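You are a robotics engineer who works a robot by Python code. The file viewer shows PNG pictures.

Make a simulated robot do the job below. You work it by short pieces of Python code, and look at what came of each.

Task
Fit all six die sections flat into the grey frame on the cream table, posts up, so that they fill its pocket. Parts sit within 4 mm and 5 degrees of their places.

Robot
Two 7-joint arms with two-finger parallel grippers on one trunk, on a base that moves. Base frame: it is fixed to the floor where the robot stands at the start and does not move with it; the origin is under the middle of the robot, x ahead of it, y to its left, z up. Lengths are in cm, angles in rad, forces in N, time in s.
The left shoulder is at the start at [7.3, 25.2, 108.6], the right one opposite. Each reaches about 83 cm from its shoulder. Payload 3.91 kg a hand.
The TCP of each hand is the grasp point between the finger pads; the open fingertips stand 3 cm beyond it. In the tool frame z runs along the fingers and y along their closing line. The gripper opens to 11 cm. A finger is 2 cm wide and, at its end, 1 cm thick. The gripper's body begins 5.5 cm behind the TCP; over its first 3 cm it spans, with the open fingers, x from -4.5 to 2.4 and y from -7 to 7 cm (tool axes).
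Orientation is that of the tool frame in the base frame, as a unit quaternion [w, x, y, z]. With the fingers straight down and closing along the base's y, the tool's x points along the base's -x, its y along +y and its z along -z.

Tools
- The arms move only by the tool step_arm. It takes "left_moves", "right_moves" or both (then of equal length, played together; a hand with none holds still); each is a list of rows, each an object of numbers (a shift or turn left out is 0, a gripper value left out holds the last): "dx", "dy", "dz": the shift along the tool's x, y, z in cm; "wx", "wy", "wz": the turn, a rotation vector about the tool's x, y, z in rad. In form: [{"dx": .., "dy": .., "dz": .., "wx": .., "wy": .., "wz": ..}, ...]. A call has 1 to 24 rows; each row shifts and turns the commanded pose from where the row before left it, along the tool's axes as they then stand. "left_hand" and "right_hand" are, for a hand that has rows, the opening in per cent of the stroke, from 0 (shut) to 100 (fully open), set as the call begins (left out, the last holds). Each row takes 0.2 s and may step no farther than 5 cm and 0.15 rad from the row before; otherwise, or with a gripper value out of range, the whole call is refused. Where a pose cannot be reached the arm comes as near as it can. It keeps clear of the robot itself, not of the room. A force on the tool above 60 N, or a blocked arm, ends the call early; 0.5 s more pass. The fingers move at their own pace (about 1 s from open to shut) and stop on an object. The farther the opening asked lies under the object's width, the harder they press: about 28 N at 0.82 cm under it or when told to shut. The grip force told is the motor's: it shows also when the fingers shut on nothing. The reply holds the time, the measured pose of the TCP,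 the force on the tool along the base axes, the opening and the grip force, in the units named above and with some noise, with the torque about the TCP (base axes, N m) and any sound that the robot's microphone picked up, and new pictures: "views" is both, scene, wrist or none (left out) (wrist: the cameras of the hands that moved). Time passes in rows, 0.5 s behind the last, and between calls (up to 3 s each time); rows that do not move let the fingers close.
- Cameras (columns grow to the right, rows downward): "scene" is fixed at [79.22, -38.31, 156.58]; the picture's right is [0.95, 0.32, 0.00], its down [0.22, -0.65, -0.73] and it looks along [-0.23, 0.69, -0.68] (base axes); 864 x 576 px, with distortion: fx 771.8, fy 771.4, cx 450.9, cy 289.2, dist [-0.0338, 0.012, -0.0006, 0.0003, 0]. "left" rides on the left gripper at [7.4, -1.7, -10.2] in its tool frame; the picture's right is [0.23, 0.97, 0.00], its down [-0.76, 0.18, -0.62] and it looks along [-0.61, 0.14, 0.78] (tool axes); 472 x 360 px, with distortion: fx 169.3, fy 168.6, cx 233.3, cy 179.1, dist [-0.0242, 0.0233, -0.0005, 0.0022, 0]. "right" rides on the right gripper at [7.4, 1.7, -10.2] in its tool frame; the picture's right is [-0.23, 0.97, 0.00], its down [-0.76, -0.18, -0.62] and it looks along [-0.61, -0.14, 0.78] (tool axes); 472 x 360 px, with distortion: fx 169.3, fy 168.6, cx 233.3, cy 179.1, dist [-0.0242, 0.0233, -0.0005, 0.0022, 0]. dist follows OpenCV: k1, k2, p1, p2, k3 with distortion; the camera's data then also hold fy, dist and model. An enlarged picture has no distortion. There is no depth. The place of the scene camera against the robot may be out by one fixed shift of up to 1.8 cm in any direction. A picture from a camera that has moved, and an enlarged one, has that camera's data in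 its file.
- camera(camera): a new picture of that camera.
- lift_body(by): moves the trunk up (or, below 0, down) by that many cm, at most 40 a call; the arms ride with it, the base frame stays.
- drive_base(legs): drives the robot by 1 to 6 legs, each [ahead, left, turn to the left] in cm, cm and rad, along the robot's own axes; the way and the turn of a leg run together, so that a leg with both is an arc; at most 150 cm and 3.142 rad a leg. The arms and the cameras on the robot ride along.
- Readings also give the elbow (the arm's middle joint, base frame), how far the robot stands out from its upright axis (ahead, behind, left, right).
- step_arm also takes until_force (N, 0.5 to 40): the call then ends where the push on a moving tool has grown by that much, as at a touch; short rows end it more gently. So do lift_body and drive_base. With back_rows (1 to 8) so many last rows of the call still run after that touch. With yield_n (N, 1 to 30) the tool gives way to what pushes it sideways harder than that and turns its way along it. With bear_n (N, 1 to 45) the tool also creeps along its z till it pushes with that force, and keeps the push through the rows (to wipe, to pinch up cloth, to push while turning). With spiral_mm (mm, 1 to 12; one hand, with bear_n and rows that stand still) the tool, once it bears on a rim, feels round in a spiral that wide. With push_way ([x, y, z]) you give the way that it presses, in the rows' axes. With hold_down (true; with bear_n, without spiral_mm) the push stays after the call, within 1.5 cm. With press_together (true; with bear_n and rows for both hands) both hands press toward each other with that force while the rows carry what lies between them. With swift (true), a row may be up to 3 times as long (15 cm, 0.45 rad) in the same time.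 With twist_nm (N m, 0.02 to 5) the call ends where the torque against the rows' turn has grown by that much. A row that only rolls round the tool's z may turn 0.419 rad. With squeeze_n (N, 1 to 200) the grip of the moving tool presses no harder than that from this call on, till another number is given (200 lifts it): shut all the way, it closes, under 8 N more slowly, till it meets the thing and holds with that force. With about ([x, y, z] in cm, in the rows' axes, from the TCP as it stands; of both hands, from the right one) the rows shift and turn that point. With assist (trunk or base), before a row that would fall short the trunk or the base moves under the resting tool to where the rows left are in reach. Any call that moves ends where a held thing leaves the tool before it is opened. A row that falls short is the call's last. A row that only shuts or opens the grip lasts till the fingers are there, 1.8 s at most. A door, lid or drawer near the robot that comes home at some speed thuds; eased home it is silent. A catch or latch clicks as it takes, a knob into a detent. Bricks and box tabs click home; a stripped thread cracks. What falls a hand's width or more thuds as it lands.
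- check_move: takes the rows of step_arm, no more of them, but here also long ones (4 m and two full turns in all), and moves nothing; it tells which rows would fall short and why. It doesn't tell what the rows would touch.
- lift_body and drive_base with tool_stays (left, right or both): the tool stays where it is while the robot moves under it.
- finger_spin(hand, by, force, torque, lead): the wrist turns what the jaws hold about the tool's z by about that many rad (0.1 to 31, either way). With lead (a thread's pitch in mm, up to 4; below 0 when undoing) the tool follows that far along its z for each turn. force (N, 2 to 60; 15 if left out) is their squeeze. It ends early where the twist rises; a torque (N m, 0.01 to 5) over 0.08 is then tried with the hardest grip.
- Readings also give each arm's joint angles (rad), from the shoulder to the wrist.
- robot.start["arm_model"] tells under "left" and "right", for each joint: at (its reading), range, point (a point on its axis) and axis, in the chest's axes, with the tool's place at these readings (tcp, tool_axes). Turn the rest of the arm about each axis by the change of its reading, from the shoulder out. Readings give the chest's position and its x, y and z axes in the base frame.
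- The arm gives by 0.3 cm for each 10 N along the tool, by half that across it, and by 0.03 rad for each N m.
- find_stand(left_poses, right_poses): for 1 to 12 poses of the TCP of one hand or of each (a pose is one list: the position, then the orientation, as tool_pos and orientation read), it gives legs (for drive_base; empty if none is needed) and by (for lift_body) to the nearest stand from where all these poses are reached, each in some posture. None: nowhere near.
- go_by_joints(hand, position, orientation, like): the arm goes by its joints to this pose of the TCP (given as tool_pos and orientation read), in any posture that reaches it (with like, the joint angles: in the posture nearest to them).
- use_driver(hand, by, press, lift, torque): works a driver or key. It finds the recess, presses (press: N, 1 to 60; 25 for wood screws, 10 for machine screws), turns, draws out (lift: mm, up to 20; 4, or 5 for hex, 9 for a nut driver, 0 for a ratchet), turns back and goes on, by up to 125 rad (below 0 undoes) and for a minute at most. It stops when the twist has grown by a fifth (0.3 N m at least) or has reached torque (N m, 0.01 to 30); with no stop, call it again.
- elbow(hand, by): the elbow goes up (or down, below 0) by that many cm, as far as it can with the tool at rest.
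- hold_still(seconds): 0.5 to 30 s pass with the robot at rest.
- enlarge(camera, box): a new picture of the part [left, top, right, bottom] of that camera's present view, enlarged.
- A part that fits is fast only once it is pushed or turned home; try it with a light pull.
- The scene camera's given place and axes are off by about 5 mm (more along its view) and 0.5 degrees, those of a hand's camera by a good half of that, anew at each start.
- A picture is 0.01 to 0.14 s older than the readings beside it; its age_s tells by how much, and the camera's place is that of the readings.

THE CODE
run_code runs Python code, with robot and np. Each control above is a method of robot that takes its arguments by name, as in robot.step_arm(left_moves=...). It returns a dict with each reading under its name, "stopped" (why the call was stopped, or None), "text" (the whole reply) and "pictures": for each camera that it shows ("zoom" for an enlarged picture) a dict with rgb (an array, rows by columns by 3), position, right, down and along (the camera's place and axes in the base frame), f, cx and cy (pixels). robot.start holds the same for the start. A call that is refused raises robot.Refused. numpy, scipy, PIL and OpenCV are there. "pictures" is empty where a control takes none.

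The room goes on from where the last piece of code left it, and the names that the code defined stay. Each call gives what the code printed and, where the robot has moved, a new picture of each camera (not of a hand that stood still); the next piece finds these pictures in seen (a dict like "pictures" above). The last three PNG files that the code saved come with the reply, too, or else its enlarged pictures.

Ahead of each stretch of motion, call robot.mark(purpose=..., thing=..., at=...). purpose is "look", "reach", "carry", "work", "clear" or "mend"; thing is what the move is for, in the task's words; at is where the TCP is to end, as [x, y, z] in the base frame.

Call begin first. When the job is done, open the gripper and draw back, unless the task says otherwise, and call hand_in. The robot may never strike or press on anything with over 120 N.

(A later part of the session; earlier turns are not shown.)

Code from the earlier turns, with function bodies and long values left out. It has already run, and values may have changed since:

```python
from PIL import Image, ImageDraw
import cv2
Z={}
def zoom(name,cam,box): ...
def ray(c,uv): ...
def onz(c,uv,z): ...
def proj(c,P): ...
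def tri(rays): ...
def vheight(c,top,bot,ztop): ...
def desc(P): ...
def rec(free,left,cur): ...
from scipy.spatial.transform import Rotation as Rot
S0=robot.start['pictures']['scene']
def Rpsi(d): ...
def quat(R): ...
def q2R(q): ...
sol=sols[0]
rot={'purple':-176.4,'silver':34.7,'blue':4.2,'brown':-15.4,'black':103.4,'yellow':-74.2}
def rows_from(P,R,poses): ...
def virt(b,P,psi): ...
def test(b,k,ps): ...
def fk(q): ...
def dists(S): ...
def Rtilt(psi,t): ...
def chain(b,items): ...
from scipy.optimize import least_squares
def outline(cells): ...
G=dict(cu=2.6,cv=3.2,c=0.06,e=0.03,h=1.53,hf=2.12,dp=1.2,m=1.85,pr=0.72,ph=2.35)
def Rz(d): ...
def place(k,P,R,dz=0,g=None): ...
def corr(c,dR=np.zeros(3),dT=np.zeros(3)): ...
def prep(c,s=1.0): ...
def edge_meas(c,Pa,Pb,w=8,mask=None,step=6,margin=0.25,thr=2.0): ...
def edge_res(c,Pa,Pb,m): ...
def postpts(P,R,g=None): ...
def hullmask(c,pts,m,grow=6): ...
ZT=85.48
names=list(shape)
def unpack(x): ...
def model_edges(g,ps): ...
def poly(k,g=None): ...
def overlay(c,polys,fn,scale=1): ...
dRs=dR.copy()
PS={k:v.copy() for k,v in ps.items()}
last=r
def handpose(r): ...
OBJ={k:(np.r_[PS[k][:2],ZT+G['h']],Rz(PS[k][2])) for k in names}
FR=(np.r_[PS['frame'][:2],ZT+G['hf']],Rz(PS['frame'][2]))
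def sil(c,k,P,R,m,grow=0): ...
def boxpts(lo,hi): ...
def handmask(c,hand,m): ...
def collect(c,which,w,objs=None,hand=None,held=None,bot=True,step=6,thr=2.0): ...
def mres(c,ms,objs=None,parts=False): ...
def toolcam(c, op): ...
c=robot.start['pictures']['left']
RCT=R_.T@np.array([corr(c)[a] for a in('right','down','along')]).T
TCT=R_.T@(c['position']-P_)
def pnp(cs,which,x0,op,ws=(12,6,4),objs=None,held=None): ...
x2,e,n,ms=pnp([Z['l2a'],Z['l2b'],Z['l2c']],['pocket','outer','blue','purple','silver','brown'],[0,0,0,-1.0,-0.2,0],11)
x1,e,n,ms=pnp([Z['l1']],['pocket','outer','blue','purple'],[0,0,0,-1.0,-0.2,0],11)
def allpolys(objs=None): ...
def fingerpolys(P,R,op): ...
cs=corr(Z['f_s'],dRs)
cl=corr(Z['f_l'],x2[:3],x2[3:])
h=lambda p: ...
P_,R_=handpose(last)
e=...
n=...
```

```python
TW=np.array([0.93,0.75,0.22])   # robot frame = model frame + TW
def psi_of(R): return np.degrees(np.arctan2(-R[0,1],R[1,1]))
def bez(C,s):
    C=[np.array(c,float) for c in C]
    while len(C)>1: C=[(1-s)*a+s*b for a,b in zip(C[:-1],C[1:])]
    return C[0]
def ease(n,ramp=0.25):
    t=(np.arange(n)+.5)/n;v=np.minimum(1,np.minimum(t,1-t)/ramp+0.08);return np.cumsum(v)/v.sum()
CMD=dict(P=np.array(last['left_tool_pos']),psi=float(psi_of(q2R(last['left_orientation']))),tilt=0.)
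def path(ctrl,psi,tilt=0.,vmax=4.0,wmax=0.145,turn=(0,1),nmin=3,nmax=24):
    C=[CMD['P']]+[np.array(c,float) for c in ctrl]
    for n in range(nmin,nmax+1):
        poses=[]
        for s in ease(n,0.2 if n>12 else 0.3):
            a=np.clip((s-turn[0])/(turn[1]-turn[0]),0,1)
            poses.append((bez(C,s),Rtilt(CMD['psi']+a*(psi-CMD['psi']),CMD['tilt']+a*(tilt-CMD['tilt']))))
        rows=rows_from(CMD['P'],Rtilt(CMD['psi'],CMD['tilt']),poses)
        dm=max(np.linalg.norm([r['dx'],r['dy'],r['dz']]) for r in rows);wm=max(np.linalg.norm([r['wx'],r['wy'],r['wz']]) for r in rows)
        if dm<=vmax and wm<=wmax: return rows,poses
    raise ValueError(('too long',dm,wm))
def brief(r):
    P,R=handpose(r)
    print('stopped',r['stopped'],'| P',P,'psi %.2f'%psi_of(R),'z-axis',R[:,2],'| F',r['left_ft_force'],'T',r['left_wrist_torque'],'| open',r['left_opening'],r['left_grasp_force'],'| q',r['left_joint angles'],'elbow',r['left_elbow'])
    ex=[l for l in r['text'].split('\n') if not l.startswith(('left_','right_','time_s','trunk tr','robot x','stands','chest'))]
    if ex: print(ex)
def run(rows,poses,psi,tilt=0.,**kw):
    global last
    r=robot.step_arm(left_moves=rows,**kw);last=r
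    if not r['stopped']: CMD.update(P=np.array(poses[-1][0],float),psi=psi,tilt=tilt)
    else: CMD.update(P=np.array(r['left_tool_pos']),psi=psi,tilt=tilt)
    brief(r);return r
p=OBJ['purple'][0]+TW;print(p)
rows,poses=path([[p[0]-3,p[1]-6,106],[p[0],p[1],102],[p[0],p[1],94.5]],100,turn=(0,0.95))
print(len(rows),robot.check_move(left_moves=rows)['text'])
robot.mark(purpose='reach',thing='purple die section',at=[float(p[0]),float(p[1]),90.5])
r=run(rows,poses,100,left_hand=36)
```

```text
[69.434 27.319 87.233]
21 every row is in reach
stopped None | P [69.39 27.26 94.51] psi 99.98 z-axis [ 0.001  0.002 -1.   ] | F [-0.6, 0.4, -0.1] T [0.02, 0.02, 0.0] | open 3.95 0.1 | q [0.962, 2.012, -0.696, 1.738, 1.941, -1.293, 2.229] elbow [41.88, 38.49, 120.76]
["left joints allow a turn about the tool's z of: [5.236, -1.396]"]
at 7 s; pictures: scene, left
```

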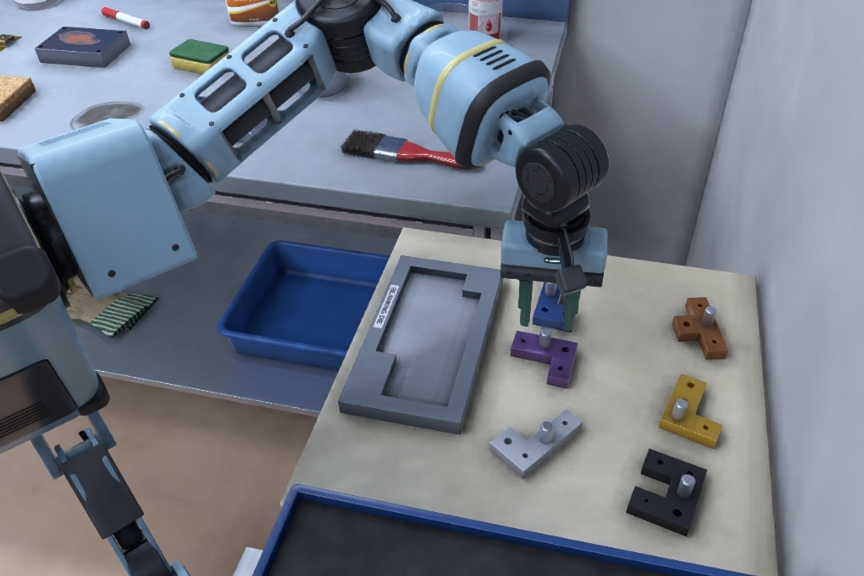

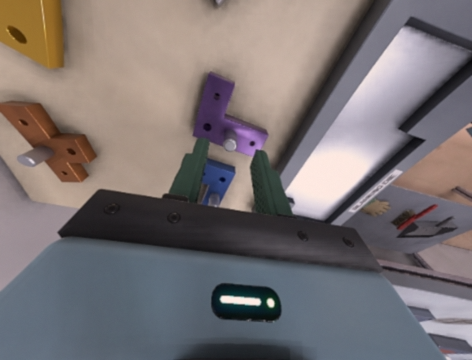

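```python
def camR(c): c=corr(c);return np.array([c['right'],c['down'],c['along']]).T
def shoot(boxes,cam='left'):
    return [robot.enlarge(camera=cam,box=b)['pictures']['zoom'] for b in boxes]
WIDE=[[0,0,250,189],[222,0,472,189],[130,45,330,196]]
cs3=shoot(WIDE)
for c in cs3: print(c['position'],c['along'],c['f'])
x3,e,n,ms=pnp(cs3,['pocket','outer','purple','yellow','brown','blue'],[0,0,0,*(-TW)],3.95)
print(np.degrees(x3[:3]),x3[3:],e,n)
HE=[]
def addHE(c,x,w=1.): 
    cc=corr(c,x[:3],x[3:]);HE.append((np.array(c['position']),camR(c),cc['position'],camR(cc),w))
addHE(Z['l1'],x1,0.4);addHE(Z['l2a'],x2,0.8);addHE(cs3[0],x3)
CEN=np.array([62,24,87.])
def he_pred(y,p,R):
    Rw=Rot.from_rotvec(y[3:6]).as_matrix()
    return CEN+(1+y[12])*Rw@(p+R@y[6:9]-y[:3]-CEN), Rw@R@Rot.from_rotvec(y[9:12]).as_matrix()
def he_fit(show=True):
    global YH
    def f(y):
        o=[]
        for p,R,pm,Rm,w in HE:
            a,B=he_pred(y,p,R);o+=[w*(a-pm)/0.05,w*Rot.from_matrix(B@Rm.T).as_rotvec()/0.002]
        o+=[y[3:6]/[0.003,0.003,0.01],y[6:9]/0.25,y[9:12]/0.005,[y[12]/0.006]]
        o+=[[((RCT@y[6:9])[2]+0.04)/0.08]]
        return np.concatenate(o)
    r=least_squares(f,np.r_[TW,np.zeros(10)]);YH=r.x
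    if show:
        print('T',YH[:3],'Rw',np.degrees(YH[3:6]),'mount t(tool)',RCT@YH[6:9],'mount r',np.degrees(YH[9:12]),'scale',YH[12].round(4))
        print((r.fun[:6*len(HE)].reshape(-1,6)*[.05,.05,.05,.115,.115,.115]))
he_fit()
def M2W(P): return CEN+YH[:3]+Rot.from_rotvec(YH[3:6]).as_matrix().T@(np.array(P)-CEN)/(1+YH[12])
def W2M(P): return CEN+(1+YH[12])*Rot.from_rotvec(YH[3:6]).as_matrix()@(np.array(P)-YH[:3]-CEN)
print('purple W',M2W(OBJ['purple'][0]))
overlay(corr(cs3[2],x3[:3],x3[3:]),allpolys()+fingerpolys(W2M(handpose(last)[0]),handpose(last)[1],3.95),'o1.png',2)
z=shoot([[480,270,624,366]],'scene')[0]
overlay(corr(z,dRs),allpolys()+fingerpolys(W2M(handpose(last)[0]),handpose(last)[1],3.95),'o2.png',1)
```

```text
[ 72.35  20.33 104.8 ] [-0.243  0.574 -0.782] 319.7
[ 72.35  20.33 104.8 ] [-0.243  0.574 -0.782] 319.6
[ 72.35  20.33 104.8 ] [-0.243  0.574 -0.782] 396.6
[0.065 0.341 0.112] [-1.045 -1.055 -0.44 ] 0.291051645031733 639
T [0.987 0.869 0.459] Rw [-0.086  0.24  -0.266] mount t(tool) [ 0.117  0.16  -0.036] mount r [-0.169  0.228 -0.203] scale 0.0038
[[-0.049  0.003 -0.012 -0.082 -0.062  0.041]
 [ 0.017 -0.012 -0.058  0.031  0.036  0.016]
 [ 0.006  0.009  0.051 -0.015  0.012 -0.077]]
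purple W [69.455 27.458 87.503]
at 7 s; pictures: o1.png, o2.png
```

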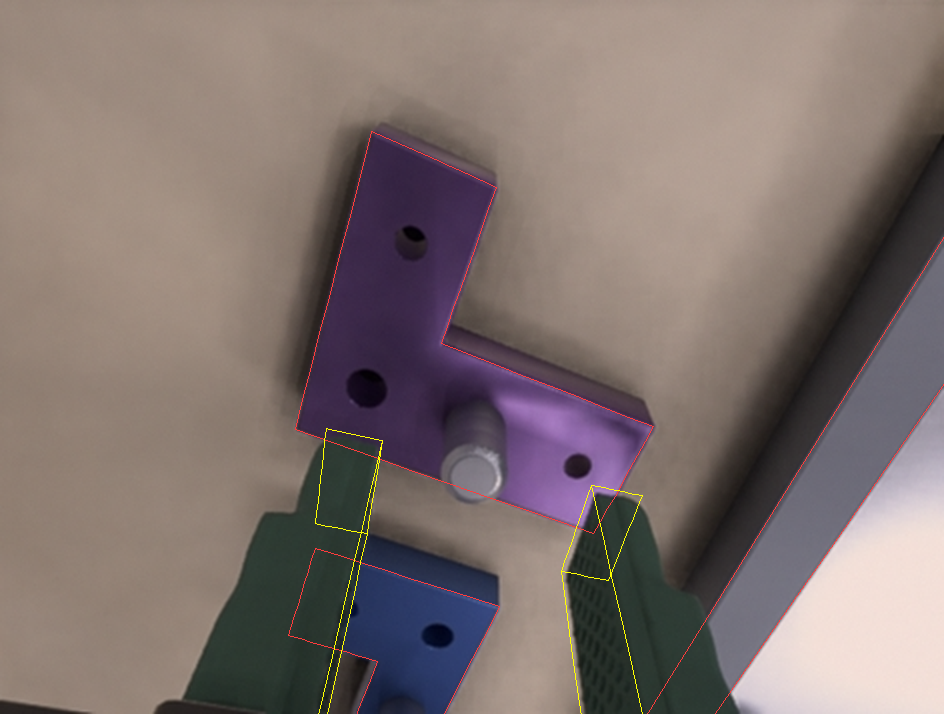

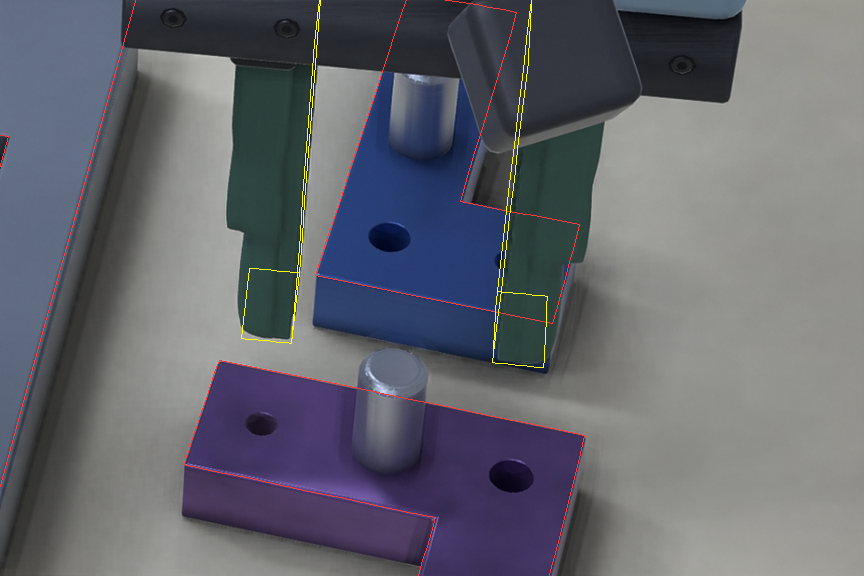

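```python
p=M2W(OBJ['purple'][0]);off=CMD['P']-handpose(last)[0];print(off)
g_=np.array([p[0]+0.5*off[0],p[1]+0.5*off[1],90.75])
robot.mark(purpose='reach',thing='purple die section',at=[float(v) for v in g_])
rows,poses=path([[g_[0],g_[1],93],g_],100,vmax=1.2)
r=run(rows,poses,100,until_force=8)
if not r['stopped']:
    r=robot.step_arm(left_moves=[{}],left_hand=0);last=r;brief(r)
```

```text
[ 0.044  0.059 -0.01 ]
stopped None | P [69.5  27.46 90.65] psi 99.82 z-axis [ 0.001  0.002 -1.   ] | F [-0.7, -0.5, 0.4] T [0.01, 0.03, -0.01] | open 3.95 0.1 | q [0.942, 1.972, -0.761, 1.744, 1.899, -1.21, 2.238] elbow [42.61, 38.45, 119.69]
["left joints allow a turn about the tool's z of: [5.236, -1.396]"]
stopped None | P [69.49 27.49 90.67] psi 99.82 z-axis [ 0. -0. -1.] | F [-1.0, 0.6, 1.5] T [-0.01, -0.03, -0.04] | open 1.35 28.1 | q [0.944, 1.974, -0.761, 1.744, 1.901, -1.21, 2.238] elbow [42.42, 38.52, 119.6]
["left joints allow a turn about the tool's z of: [5.236, -1.396]"]
at 10 s; pictures: scene, left
```

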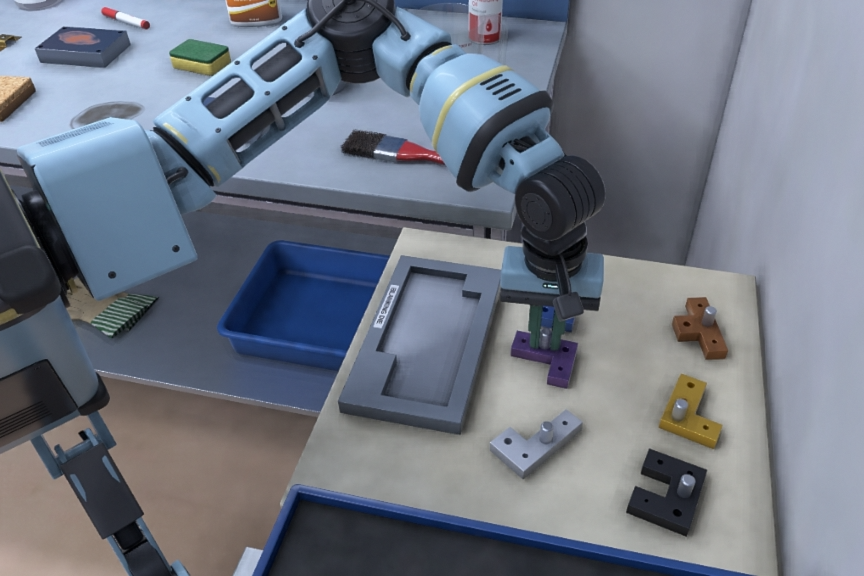

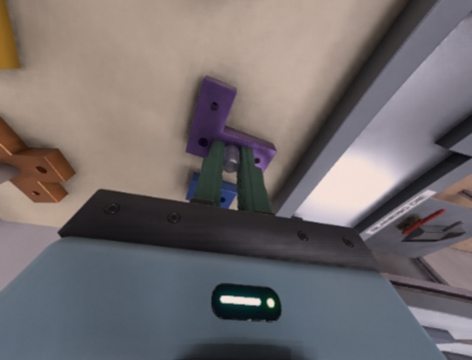

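```python
def he_x(c):
    a,B=he_pred(YH,np.array(c['position']),camR(c));return np.r_[Rot.from_matrix(B@camR(c).T).as_rotvec(),a-c['position']]
def handM(r):
    P,R=handpose(r);return W2M(P),Rot.from_rotvec(YH[3:6]).as_matrix()@R,r['left_opening']
def scene_box(P,w=144):
    u,v=proj(corr(S0,dRs),P)[0];return [int(u-w/2),int(v-w/3),int(u-w/2)+w,int(v-w/3)+int(w*2/3)]
def fit_obj(k,cams,dof,ws=(8,5,4),held=None,prior=None):
    # cams: list of (corrected camera, hand for mask, weight); dof: indices into [tx,ty,tz,rx,ry,rz]
    P0_,R0_=OBJ[k];y=np.zeros(len(dof))
    def ob(y):
        v=np.zeros(6);v[dof]=y;o=dict(OBJ);o[k]=(P0_+v[:3],Rot.from_rotvec(v[3:]).as_matrix()@R0_);return o
    for c,_,_ in cams: prep(c)
    for w in ws:
        ms=[collect(c,[k],w,ob(y),hd,held) for c,hd,_ in cams]
        f=lambda y:np.concatenate([wt*mres(c,m,ob(y)) for (c,_,wt),m in zip(cams,ms)])
        r=least_squares(f,y,loss='cauchy',f_scale=0.6 if w<7 else 2,x_scale=np.array([.1,.1,.1,.02,.02,.02])[dof]);y=r.x
    return ob(y)[k],np.median(np.abs(r.fun)),[sum(len(q[3]) for q in m) for m in ms]
def pstr(o): 
    R=o[1];return '%s yaw %.2f up %s'%(o[0],np.degrees(np.arctan2(R[1,0],R[0,0])),np.degrees(R[:2,2]))
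cs4=shoot(WIDE);op=last['left_opening']
x4,e,n,ms=pnp(cs4,['pocket','outer','yellow','brown','blue'],he_x(cs4[0]),op,ws=(8,5,4))
print(np.degrees(x4[:3]),x4[3:],e,n,'pred',he_x(cs4[0]))
zs=corr(shoot([scene_box(OBJ['purple'][0])],'scene')[0],dRs)
hc=corr(cs4[2],x4[:3],x4[3:])
print('before',pstr(OBJ['purple']))
o1,e,n=fit_obj('purple',[(zs,handM(last),1)],[0,1,5]);print('scene',pstr(o1),e,n)
o2,e,n=fit_obj('purple',[(hc,toolcam(hc,op),1)],[0,1,5]);print('hand',pstr(o2),e,n)
o3,e,n=fit_obj('purple',[(hc,toolcam(hc,op),1)],[0,1,2,3,4,5]);print('hand6',pstr(o3),e,n)
o4,e,n=fit_obj('purple',[(hc,toolcam(hc,op),1),(zs,handM(last),1)],[0,1,2,3,4,5]);print('both6',pstr(o4),e,n)
overlay(hc,allpolys(),'o1.png',2);overlay(zs,allpolys()+fingerpolys(*handM(last)),'o2.png')
```

```text
[0.069 0.151 0.016] [-1.222 -1.098 -0.413] 0.3431257004284351 283 pred [ 0.001  0.006  0.001 -1.054 -1.052 -0.404]
before [68.504 26.569 87.013] yaw 1.60 up [0. 0.]
scene [68.529 26.568 87.013] yaw 1.60 up [0. 0.] 0.27920877408722694 [179]
hand [68.526 26.54  87.013] yaw 1.73 up [0. 0.] 0.3141742770090895 [111]
hand6 [68.52  26.52  87.068] yaw 1.81 up [0.389 0.621] 0.22049788618200317 [111]
both6 [68.535 26.524 87.06 ] yaw 1.59 up [0.004 0.073] 0.32596841929399084 [110, 179]
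at 10 s; pictures: o1.png, o2.png
```

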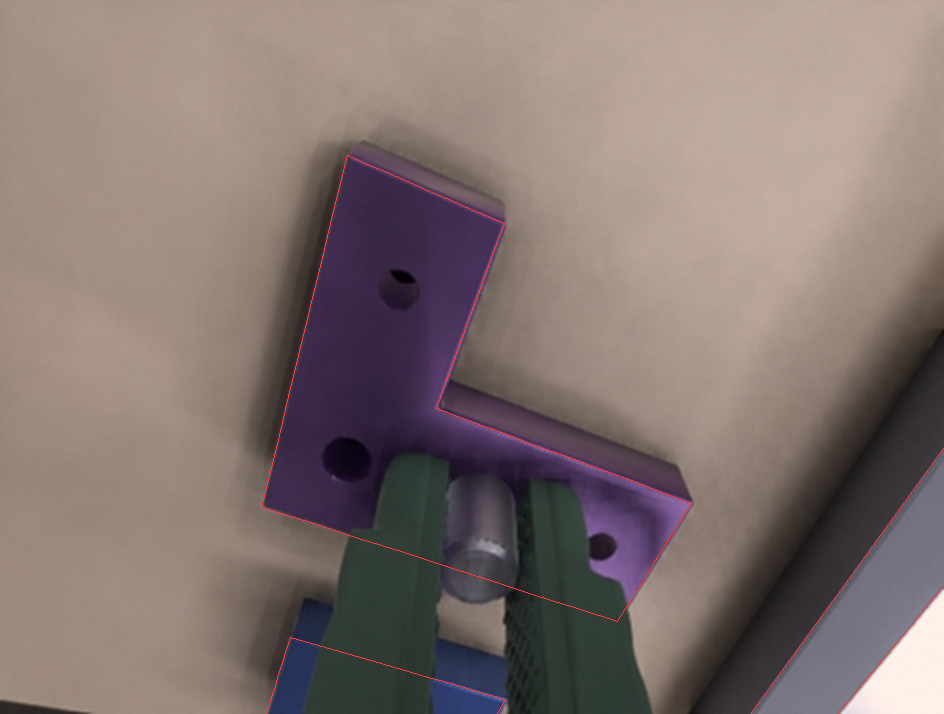

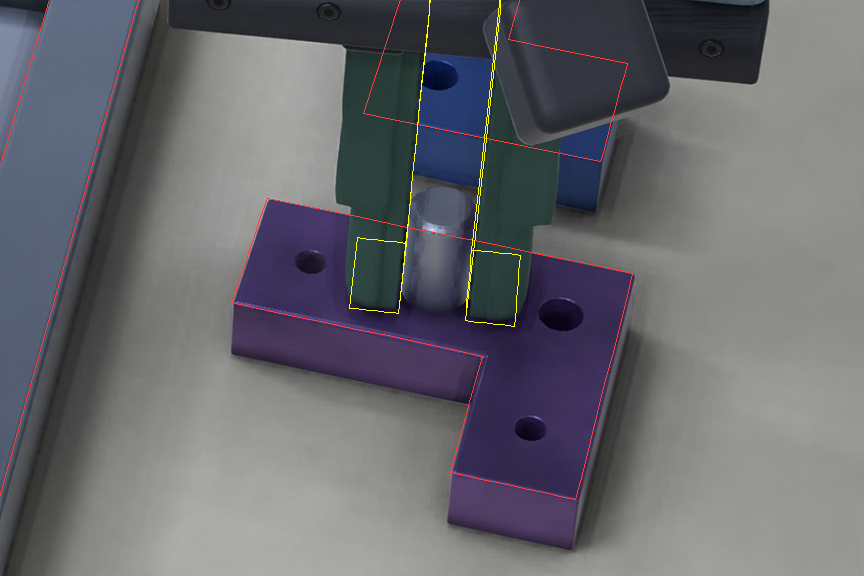

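```python
addHE(cs4[0],x4,0.6);he_fit()
OBJ['purple']=o1
def target(k,du=0,dv=0):
    c_,s,q=sol[k];P,R=OBJ['pocket']
    return P+R@np.array([(q[0]-1.5)*G['cu']+du,(q[1]-3)*G['cv']+dv,G['h']-G['dp']]),R@Rz(0 if s==1 else 180)
def yaw(R): return np.degrees(np.arctan2(R[1,0],R[0,0]))
def wrap(a,near=0): return (a-near+180)%360-180+near
GR={}
def grasp_record(k):
    P,R,_=handM(last);GR[k]=(R.T@(OBJ[k][0]-P),R.T@OBJ[k][1]);print('in hand',GR[k][0])
def carry_goal(k,dz):
    Pt,Rt=target(k);d=wrap(yaw(Rt)-yaw(OBJ[k][1]),rot[k])
    P,R,_=handM(last);Rn=Rz(d)@R
    return M2W(Pt+[0,0,dz]-Rn@GR[k][0]),CMD['psi']+d
grasp_record('purple')
goal,psi=carry_goal('purple',1.8);print(goal,psi)
s=CMD['P']
def carry_path(s,goal,psi,tilt=0.,top=98.5,**kw):
    return path([[s[0],s[1],top-2],[s[0],s[1],top],[goal[0],goal[1],top+1],[goal[0],goal[1],top-1],goal],psi,tilt,**kw)
try:
    rows,poses=carry_path(s,goal,psi,turn=(0.08,0.95),nmax=40)
    print(len(rows));print(np.array([np.r_[p,psi_of(R)] for p,R in poses]))
except ValueError as e: print(e)
```

```text
T [1.003 0.883 0.458] Rw [-0.078  0.232 -0.269] mount t(tool) [ 0.109  0.184 -0.036] mount r [-0.156  0.207 -0.22 ] scale 0.0037
[[-0.053  0.006 -0.014 -0.091 -0.062  0.04 ]
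 [ 0.017 -0.014 -0.062  0.021  0.048  0.014]
 [-0.038 -0.004  0.052 -0.009 -0.026 -0.08 ]
 [ 0.075  0.021  0.006 -0.008  0.099  0.009]]
in hand [ 0.018 -0.002  3.181]
[57.378 15.391 93.432] -76.20870608016824
30
[[ 69.477  27.488  90.937 100.   ]
 [ 69.476  27.487  91.304 100.   ]
 [ 69.47   27.481  91.833 100.   ]
 [ 69.445  27.456  92.497 100.   ]
 [ 69.375  27.386  93.264  96.052]
 [ 69.214  27.225  94.095  87.965]
 [ 68.952  26.963  94.838  79.85 ]
 [ 68.581  26.592  95.494  71.735]
 [ 68.099  26.11   96.069  63.621]
 [ 67.509  25.52   96.565  55.506]
 [ 66.822  24.833  96.986  47.392]
 [ 66.051  24.062  97.333  39.277]
 [ 65.214  23.226  97.608  31.163]
 [ 64.332  22.344  97.811  23.048]
 [ 63.427  21.439  97.943  14.934]
 [ 62.522  20.534  98.004   6.819]
 [ 61.64   19.653  97.992  -1.295]
 [ 60.804  18.816  97.908  -9.41 ]
 [ 60.033  18.046  97.75  -17.524]
 [ 59.346  17.359  97.519 -25.639]
 [ 58.756  16.769  97.213 -33.753]
 [ 58.274  16.287  96.832 -41.868]
 [ 57.903  15.916  96.376 -49.983]
 [ 57.641  15.654  95.846 -58.097]
 [ 57.48   15.493  95.243 -66.185]
 [ 57.41   15.423  94.686 -72.92 ]
 [ 57.385  15.398  94.206 -76.209]
 [ 57.379  15.392  93.826 -76.209]
 [ 57.378  15.391  93.564 -76.209]
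 [ 57.378  15.391  93.432 -76.209]]
at 10 s; pictures: none, as the robot has not moved
```

```python
def path2(ctrl,psi,tilt=0.,vmax=3.6,wmax=0.148,lead=0,tail=0,nmin=4,nmax=24,ramp=0.2):
    C=[CMD['P']]+[np.array(c,float) for c in ctrl]
    for n in range(max(nmin,lead+tail+2),nmax+1):
        m=n-lead-tail;v=np.ones(m);v[0]=v[-1]=0.55
        A=np.r_[np.zeros(lead),np.cumsum(v)/v.sum(),np.ones(tail)]
        poses=[(bez(C,s),Rtilt(CMD['psi']+a*(psi-CMD['psi']),CMD['tilt']+a*(tilt-CMD['tilt']))) for s,a in zip(ease(n,ramp),A)]
        rows=rows_from(CMD['P'],Rtilt(CMD['psi'],CMD['tilt']),poses)
        dm=max(np.linalg.norm([r['dx'],r['dy'],r['dz']]) for r in rows);wm=max(np.linalg.norm([r['wx'],r['wy'],r['wz']]) for r in rows)
        if dm<=vmax and wm<=wmax: return rows,poses
    raise ValueError(('too long',dm,wm))
def showp(poses): print(np.array([np.r_[p,psi_of(R)] for p,R in poses]).round(1).tolist())
rows,poses=path2([[s[0],s[1],99],[s[0],s[1],97],[goal[0],goal[1],97],[goal[0],goal[1],96.5],goal],psi,lead=2,ramp=0.06)
showp(poses);t=robot.check_move(left_moves=rows)['text'];print(t)
if t=='every row is in reach':
    robot.mark(purpose='carry',thing='purple die section',at=[float(goal[0]),float(goal[1]),float(goal[2]-1.8)])
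    r=run(rows,poses,psi)
```

```text
[[69.5, 27.5, 91.5, 100.0], [69.5, 27.5, 93.0, 100.0], [69.4, 27.4, 94.1, 95.4], [69.2, 27.2, 95.0, 87.1], [68.8, 26.8, 95.7, 78.7], [68.4, 26.4, 96.2, 70.4], [67.8, 25.8, 96.5, 62.0], [67.1, 25.1, 96.8, 53.7], [66.3, 24.3, 96.9, 45.3], [65.4, 23.4, 97.0, 36.9], [64.4, 22.4, 97.0, 28.6], [63.4, 21.4, 96.9, 20.2], [62.4, 20.5, 96.8, 11.9], [61.5, 19.5, 96.7, 3.5], [60.6, 18.6, 96.6, -4.8], [59.8, 17.8, 96.4, -13.2], [59.1, 17.1, 96.2, -21.5], [58.5, 16.5, 95.9, -29.9], [58.0, 16.0, 95.6, -38.2], [57.7, 15.7, 95.2, -46.6], [57.5, 15.5, 94.8, -54.9], [57.4, 15.4, 94.3, -63.3], [57.4, 15.4, 93.7, -71.6], [57.4, 15.4, 93.4, -76.2]]
every row is in reach
stopped None | P [57.46 15.37 93.41] psi -76.19 z-axis [ 0.003 -0.005 -1.   ] | F [0.4, 0.2, -4.8] T [-0.02, -0.05, -0.01] | open 1.35 28.6 | q [1.262, 1.95, -0.778, 2.314, 1.77, -1.368, -0.258] elbow [40.57, 40.7, 117.83]
["left joints allow a turn about the tool's z of: [2.618, -3.316]"]
at 15 s; pictures: scene, left
```

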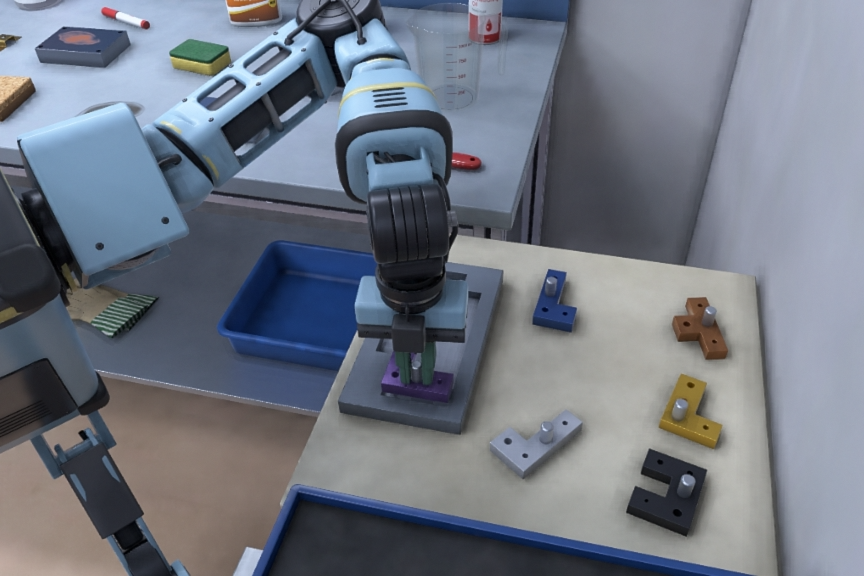

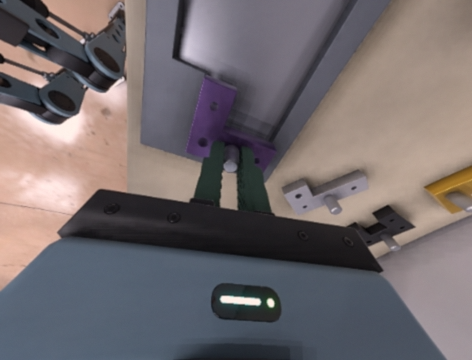

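```python
def rel(o,k):
    Pt,Rt=target(k);Rf=OBJ['pocket'][1];d=Rf.T@(o[0]-Pt)
    return 'du %.3f dv %.3f dz %.3f dyaw %.2f tilt(u,v) %s'%(*d,wrap(yaw(o[1])-yaw(Rt)),np.degrees(Rf.T@o[1][:,2])[:2].round(2))
def hover_meas(k,static=None,save=True):
    global hc,zs,csx,xx
    P,R,op=handM(last);OBJ[k]=(P+R@GR[k][0],R@GR[k][1]);print('by robot ',rel(OBJ[k],k))
    csx=shoot(WIDE)
    static=static or ['pocket','outer']+[n for n in names if n!=k]
    xx,e,n,ms=pnp(csx,static,he_x(csx[0]),op,ws=(8,5,4),held=k)
    print('pnp',np.degrees(xx[:3]),xx[3:],round(e,2),n,'pred',np.degrees(he_x(csx[0])[:3]),he_x(csx[0])[3:])
    zs=corr(shoot([scene_box(OBJ[k][0])],'scene')[0],dRs);hc=corr(csx[2],xx[:3],xx[3:])
    H=(hc,toolcam(hc,op),1);S=(zs,handM(last),1);res={}
    for nm,cams,dof in [('scene3',[S],[0,1,5]),('hand3',[H],[0,1,5]),('hand6',[H],[0,1,2,3,4,5]),('both4',[H,S],[0,1,2,5]),('both6',[H,S],[0,1,2,3,4,5])]:
        try:
            o,e,n=fit_obj(k,cams,dof,held=k);res[nm]=o;print('%-9s'%nm,rel(o,k),round(e,2),n)
        except Exception as ex: print(nm,'failed',ex)
    o=dict(OBJ);o[k]=res.get('both6',OBJ[k])
    if save: overlay(hc,allpolys(o),'o1.png',2);overlay(zs,allpolys(o),'o2.png')
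    return res
res=hover_meas('purple')
```

```text
by robot  du 0.063 dv -0.054 dz 1.778 dyaw 0.20 tilt(u,v) [0.3  0.45]
pnp [-0.085 -0.064  0.195] [-0.892 -0.715 -0.29 ] 0.2 540 pred [-0.207  0.141  0.032] [-0.829 -0.679 -0.323]
scene3    du 0.133 dv -0.010 dz 1.778 dyaw 0.34 tilt(u,v) [0.3  0.45] 0.53 [196]
hand3     du 0.088 dv 0.063 dz 1.778 dyaw 0.27 tilt(u,v) [0.3  0.45] 0.51 [112]
hand6     du 0.082 dv 0.034 dz 1.686 dyaw 0.21 tilt(u,v) [0.07 0.56] 0.22 [112]
both4     du 0.109 dv 0.049 dz 1.704 dyaw 0.41 tilt(u,v) [0.3  0.45] 0.57 [112, 196]
both6     du 0.113 dv 0.049 dz 1.714 dyaw 0.28 tilt(u,v) [ 0.22 -0.27] 0.39 [112, 196]
at 15 s; pictures: o1.png, o2.png
```

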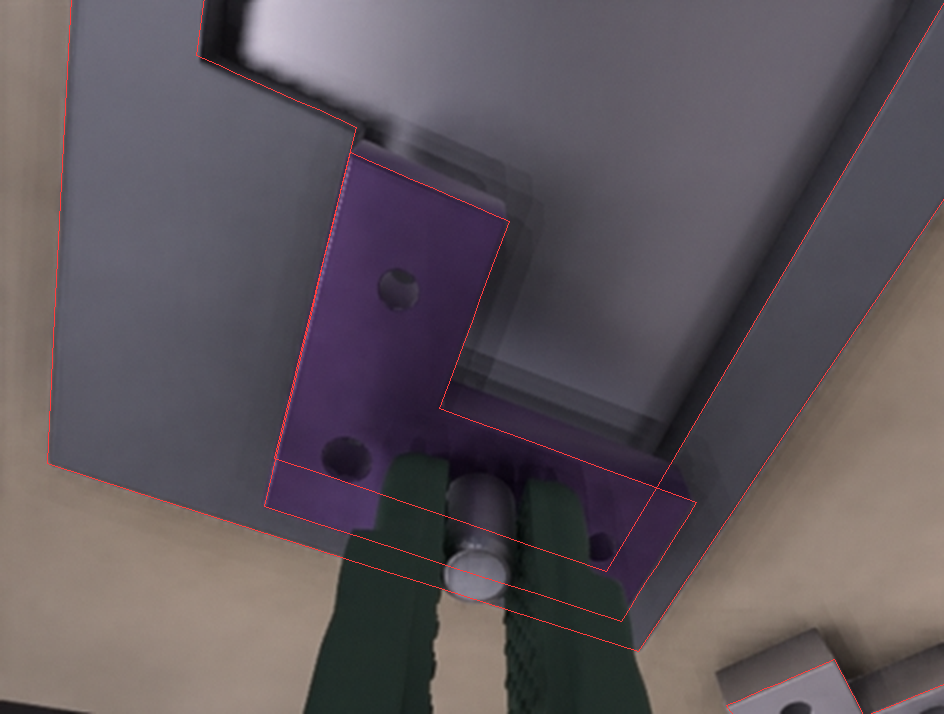

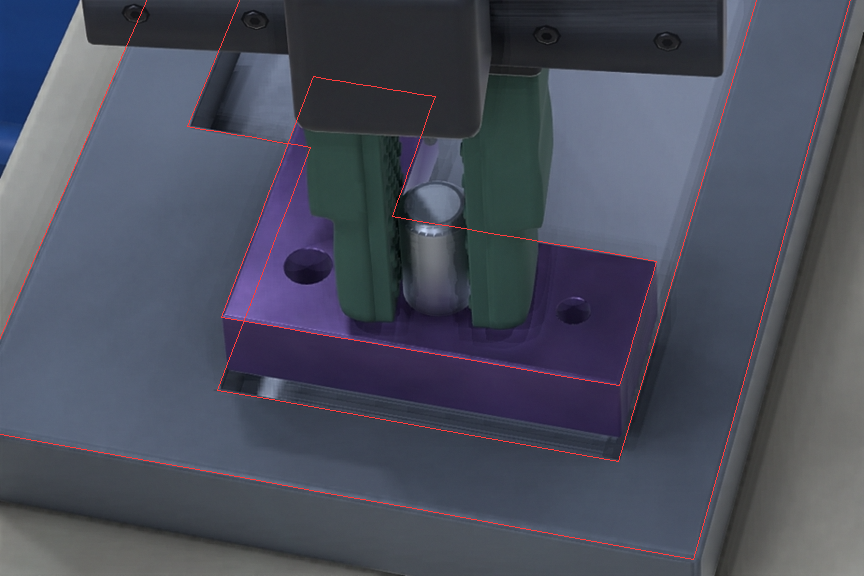

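```python
addHE(csx[0],xx,1.0);he_fit(False)
def insert(k,du,dv,dz,dyaw,extra=0.2,force=7,first=0.25):
    Rf=OBJ['pocket'][1];d=-Rf@np.array([du,dv,0]);s=CMD['P'].copy();psi=CMD['psi']-dyaw;R=Rtilt(psi,CMD['tilt'])
    n=int(np.ceil((dz+extra-first)/0.35))
    poses=[(s+d+[0,0,-z],R) for z in np.r_[first*0.5,first,np.linspace(first,dz+extra,n+1)[1:]]]
    rows=rows_from(s,Rtilt(CMD['psi'],CMD['tilt']),poses)
    z0=last['left_tool_pos'][2]
    robot.mark(purpose='carry',thing=k+' die section',at=[float(v) for v in s+d+[0,0,-dz]])
    r=run(rows,poses,psi,CMD['tilt'],until_force=force)
    print('sank %.2f of %.2f'%(z0-r['left_tool_pos'][2],dz));return r
r=insert('purple',0.11,0.03,1.71,0.28)
```

```text
stopped None | P [57.34 15.37 91.81] psi -76.51 z-axis [ 0.  0. -1.] | F [1.4, 0.5, 0.3] T [0.03, -0.1, 0.0] | open 1.35 27.9 | q [1.257, 1.937, -0.812, 2.325, 1.733, -1.344, -0.248] elbow [40.75, 40.24, 117.24]
["left joints allow a turn about the tool's z of: [2.618, -3.316]"]
sank 1.60 of 1.71
at 17 s; pictures: scene, left
```

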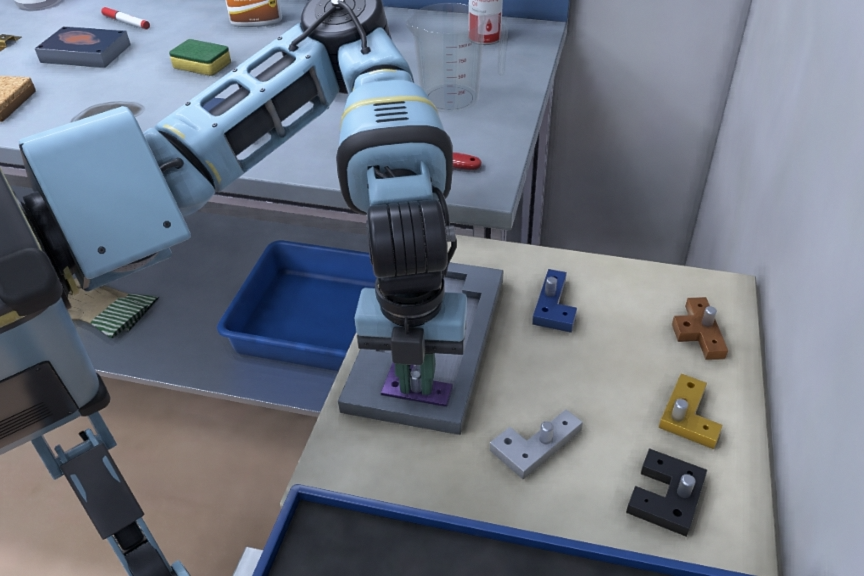

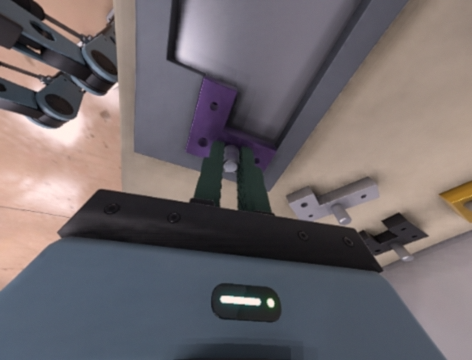

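```python
res=hover_meas('purple')
```

```text
by robot  du -0.082 dv -0.025 dz 0.188 dyaw -0.13 tilt(u,v) [0.44 0.12]
pnp [-0.666  0.041 -0.289] [-0.876 -0.533 -0.507] 0.08 539 pred [-0.153  0.045  0.08 ] [-0.87  -0.706 -0.317]
scene3    du -5.142 dv -0.110 dz 0.188 dyaw -0.08 tilt(u,v) [0.44 0.12] 0.05 [65]
hand3     du -0.038 dv 0.027 dz 0.188 dyaw -0.80 tilt(u,v) [0.44 0.12] 0.54 [108]
hand6     du -0.042 dv 0.017 dz 0.199 dyaw -0.65 tilt(u,v) [-1.08  1.42] 0.2 [107]
both4     du 0.020 dv -0.022 dz 0.027 dyaw 0.03 tilt(u,v) [0.43 0.12] 0.28 [102, 127]
both6     du 0.035 dv -0.042 dz 0.052 dyaw 0.27 tilt(u,v) [0.78 0.14] 0.26 [102, 127]
at 17 s; pictures: o1.png, o2.png
```

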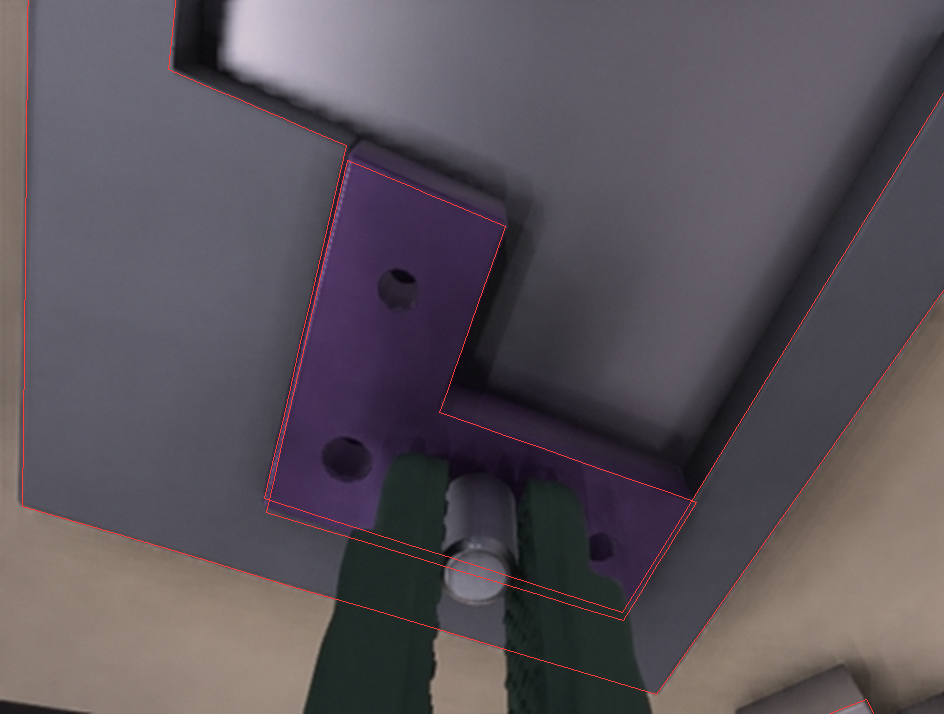

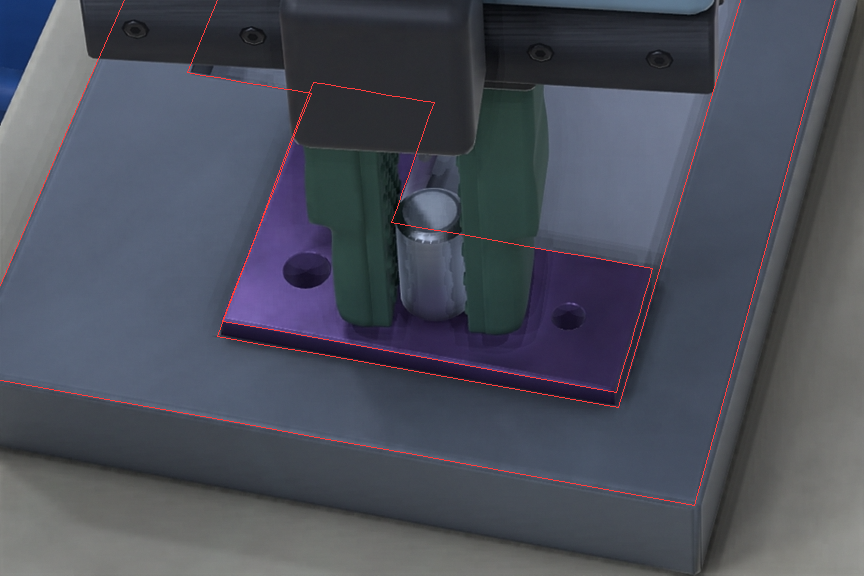

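```python
OBJ['purple']=target('purple');SEATED={'purple'}
_collect=collect
def collect(c,which,w,objs=None,hand=None,held=None,bot=True,step=6,thr=2.0):
    out=[]
    for k in which: out+=_collect(c,[k],w,objs,hand,held,bot and k not in SEATED,step,thr)
    return out
def pnp(cs,which,x0,op,ws=(12,6,4),objs=None,held=None,pw=1.0):
    x=np.array(x0,float);x0=x.copy()
    for c in cs: prep(c)
    for w in ws:
        ms=[]
        for c in cs:
            cc=corr(c,x[:3],x[3:]);ms.append(collect(cc,which,w,objs,toolcam(cc,op),held))
        fs=0.6 if w<7 else 1.5
        def f(x):
            r=np.concatenate([mres(corr(c,x[:3],x[3:]),m,objs) for c,m in zip(cs,ms)])
            return np.r_[np.sign(r)*fs*np.sqrt(np.log1p((r/fs)**2)),pw*(x-x0)/np.array([.003]*3+[.07]*3)]
        r=least_squares(f,x,x_scale=[.01]*3+[.3]*3);x=r.x
    return x,np.median(np.abs(r.fun)),len(r.fun),ms
def reach_next(k,psi,tilt=0.,top=98.,opening=36,dry=False,**kw):
    s=CMD['P'].copy();p=M2W(OBJ[k][0]);R=Rtilt(psi,tilt)
    g_=p+[0,0,3.28] if tilt==0 else p+[0,0,0.3+np.sin(np.radians(tilt))]-3*R[:,2]
    rows,poses=path2([[s[0],s[1],top],[s[0],s[1],top+1],[g_[0],g_[1],top+1],[g_[0],g_[1],top-1],[g_[0],g_[1],g_[2]+2.5],g_],psi,tilt,nmax=22,ramp=0.25,**kw)
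    rows=[{},{}]+rows;showp(poses);t=robot.check_move(left_moves=rows)['text'];print(t)
    if dry or t!='every row is in reach': return None
    robot.mark(purpose='reach',thing=k+' die section',at=[float(v) for v in g_])
    return run(rows,poses,psi,tilt,left_hand=opening)
he_fit()
reach_next('silver',-98,dry=True,lead=3,tail=3,vmax=3.0)
```

```text
T [1.013 0.889 0.434] Rw [-0.068  0.195 -0.277] mount t(tool) [ 0.097  0.161 -0.036] mount r [-0.143  0.297 -0.219] scale 0.0032
[[-0.054 -0.009 -0.02  -0.06  -0.065  0.059]
 [-0.009 -0.037 -0.066  0.086  0.007  0.052]
 [-0.043  0.005  0.072 -0.039 -0.001 -0.032]
 [ 0.073  0.026  0.019 -0.025  0.113  0.038]
 [ 0.027  0.012 -0.023 -0.069  0.111 -0.114]]
[[57.3, 15.4, 92.3, -76.5], [57.3, 15.3, 93.8, -76.5], [57.9, 15.3, 95.5, -76.5], [59.4, 15.1, 97.0, -78.2], [61.8, 14.9, 97.7, -81.2], [64.7, 14.6, 97.9, -84.2], [67.6, 14.4, 97.7, -87.2], [69.9, 14.1, 96.9, -90.3], [71.6, 14.0, 95.9, -93.3], [72.5, 13.9, 94.5, -96.3], [72.9, 13.9, 93.0, -98.0], [73.0, 13.8, 91.8, -98.0], [73.0, 13.8, 91.1, -98.0], [73.0, 13.8, 90.7, -98.0]]
every row is in reach
at 17 s; pictures: scene
```

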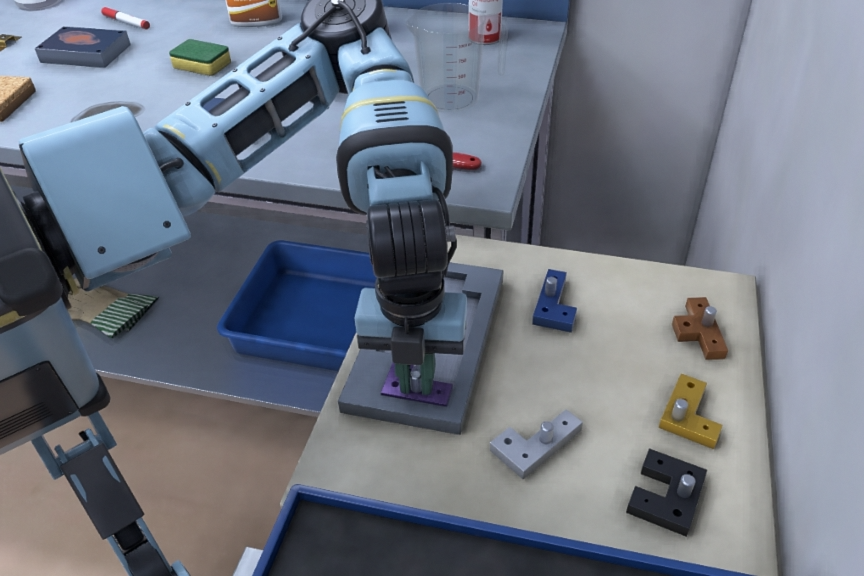

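```python
def grip_and_measure(k):
    global last,hc,zs
    r=robot.step_arm(left_moves=[{}],left_hand=0);last=r;brief(r)
    zs=corr(shoot([scene_box(OBJ[k][0])],'scene')[0],dRs)
    print('before',pstr(OBJ[k]))
    o,e,n=fit_obj(k,[(zs,handM(last),1)],[0,1,5],ws=(10,6,4));print('scene ',pstr(o),round(e,2),n)
    OBJ[k]=o
    cs=shoot(WIDE);op=last['left_opening']
    x,e,n,ms=pnp(cs,['pocket','outer']+names,he_x(cs[0]),op,ws=(8,5,4))
    print('pnp',np.degrees(x[:3]),x[3:],round(e,2),n,'pred',np.degrees(he_x(cs[0])[:3]),he_x(cs[0])[3:])
    hc=corr(cs[2],x[:3],x[3:])
    o2,e,n=fit_obj(k,[(hc,toolcam(hc,op),1)],[0,1,5]);print('hand  ',pstr(o2),round(e,2),n)
    addHE(cs[0],x,0.7);he_fit(False);grasp_record(k)
    overlay(hc,allpolys(),'o1.png',2);overlay(zs,allpolys()+fingerpolys(*handM(last)),'o2.png')
def release(k):
    global last
    s=CMD['P'];robot.mark(purpose='clear',thing=k+' die section',at=[float(s[0]),float(s[1]),float(s[2]+3)])
    last=robot.step_arm(left_moves=[{}],left_hand=36);brief(last)
r=reach_next('silver',-98,lead=3,tail=3,vmax=3.0)
P,R,_=handM(last);print('post in tool',R.T@(OBJ['silver'][0]-P))
d=R.T@(OBJ['silver'][0]-P)
if not r['stopped'] and np.abs(d[:2]).max()<0.3 and 3.05<d[2]<3.6: grip_and_measure('silver')
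```

```text
[[57.3, 15.4, 92.3, -76.5], [57.3, 15.3, 93.8, -76.5], [57.9, 15.3, 95.5, -76.5], [59.4, 15.1, 97.0, -78.2], [61.8, 14.9, 97.7, -81.2], [64.7, 14.6, 97.9, -84.2], [67.6, 14.4, 97.7, -87.2], [69.9, 14.1, 96.9, -90.3], [71.6, 14.0, 95.9, -93.3], [72.5, 13.9, 94.5, -96.3], [72.9, 13.9, 93.0, -98.0], [73.0, 13.8, 91.8, -98.0], [73.0, 13.8, 91.1, -98.0], [73.0, 13.8, 90.7, -98.0]]
every row is in reach
stopped None | P [72.95 13.85 90.76] psi -98.03 z-axis [ 0.  0. -1.] | F [-0.1, -0.8, -0.5] T [0.01, 0.0, -0.02] | open 3.94 0.0 | q [1.161, 1.372, -0.438, 1.717, 1.435, -1.784, -0.869] elbow [50.83, 34.0, 103.65]
["left joints allow a turn about the tool's z of: [2.094, -3.84]"]
post in tool [-0.003  0.012  3.303]
stopped None | P [72.95 13.85 90.77] psi -98.03 z-axis [ 0.  0. -1.] | F [-0.6, 0.7, 0.3] T [0.05, -0.04, 0.0] | open 1.34 28.0 | q [1.161, 1.372, -0.438, 1.717, 1.435, -1.784, -0.869] elbow [50.55, 34.3, 103.7]
["left joints allow a turn about the tool's z of: [2.094, -3.84]"]
before [71.927 12.873 87.013] yaw -29.08 up [ 0. -0.]
scene  [71.933 12.898 87.013] yaw -28.98 up [0. 0.] 0.56 [237]
pnp [-0.146 -0.068 -0.082] [-0.777 -0.836 -0.377] 0.39 358 pred [-0.202  0.086  0.08 ] [-0.779 -0.856 -0.382]
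hand   [71.919 12.851 87.013] yaw -29.09 up [0. 0.] 0.49 [72]
in hand [0.015 0.008 3.316]
at 22 s; pictures: scene, left, o1.png, o2.png
```

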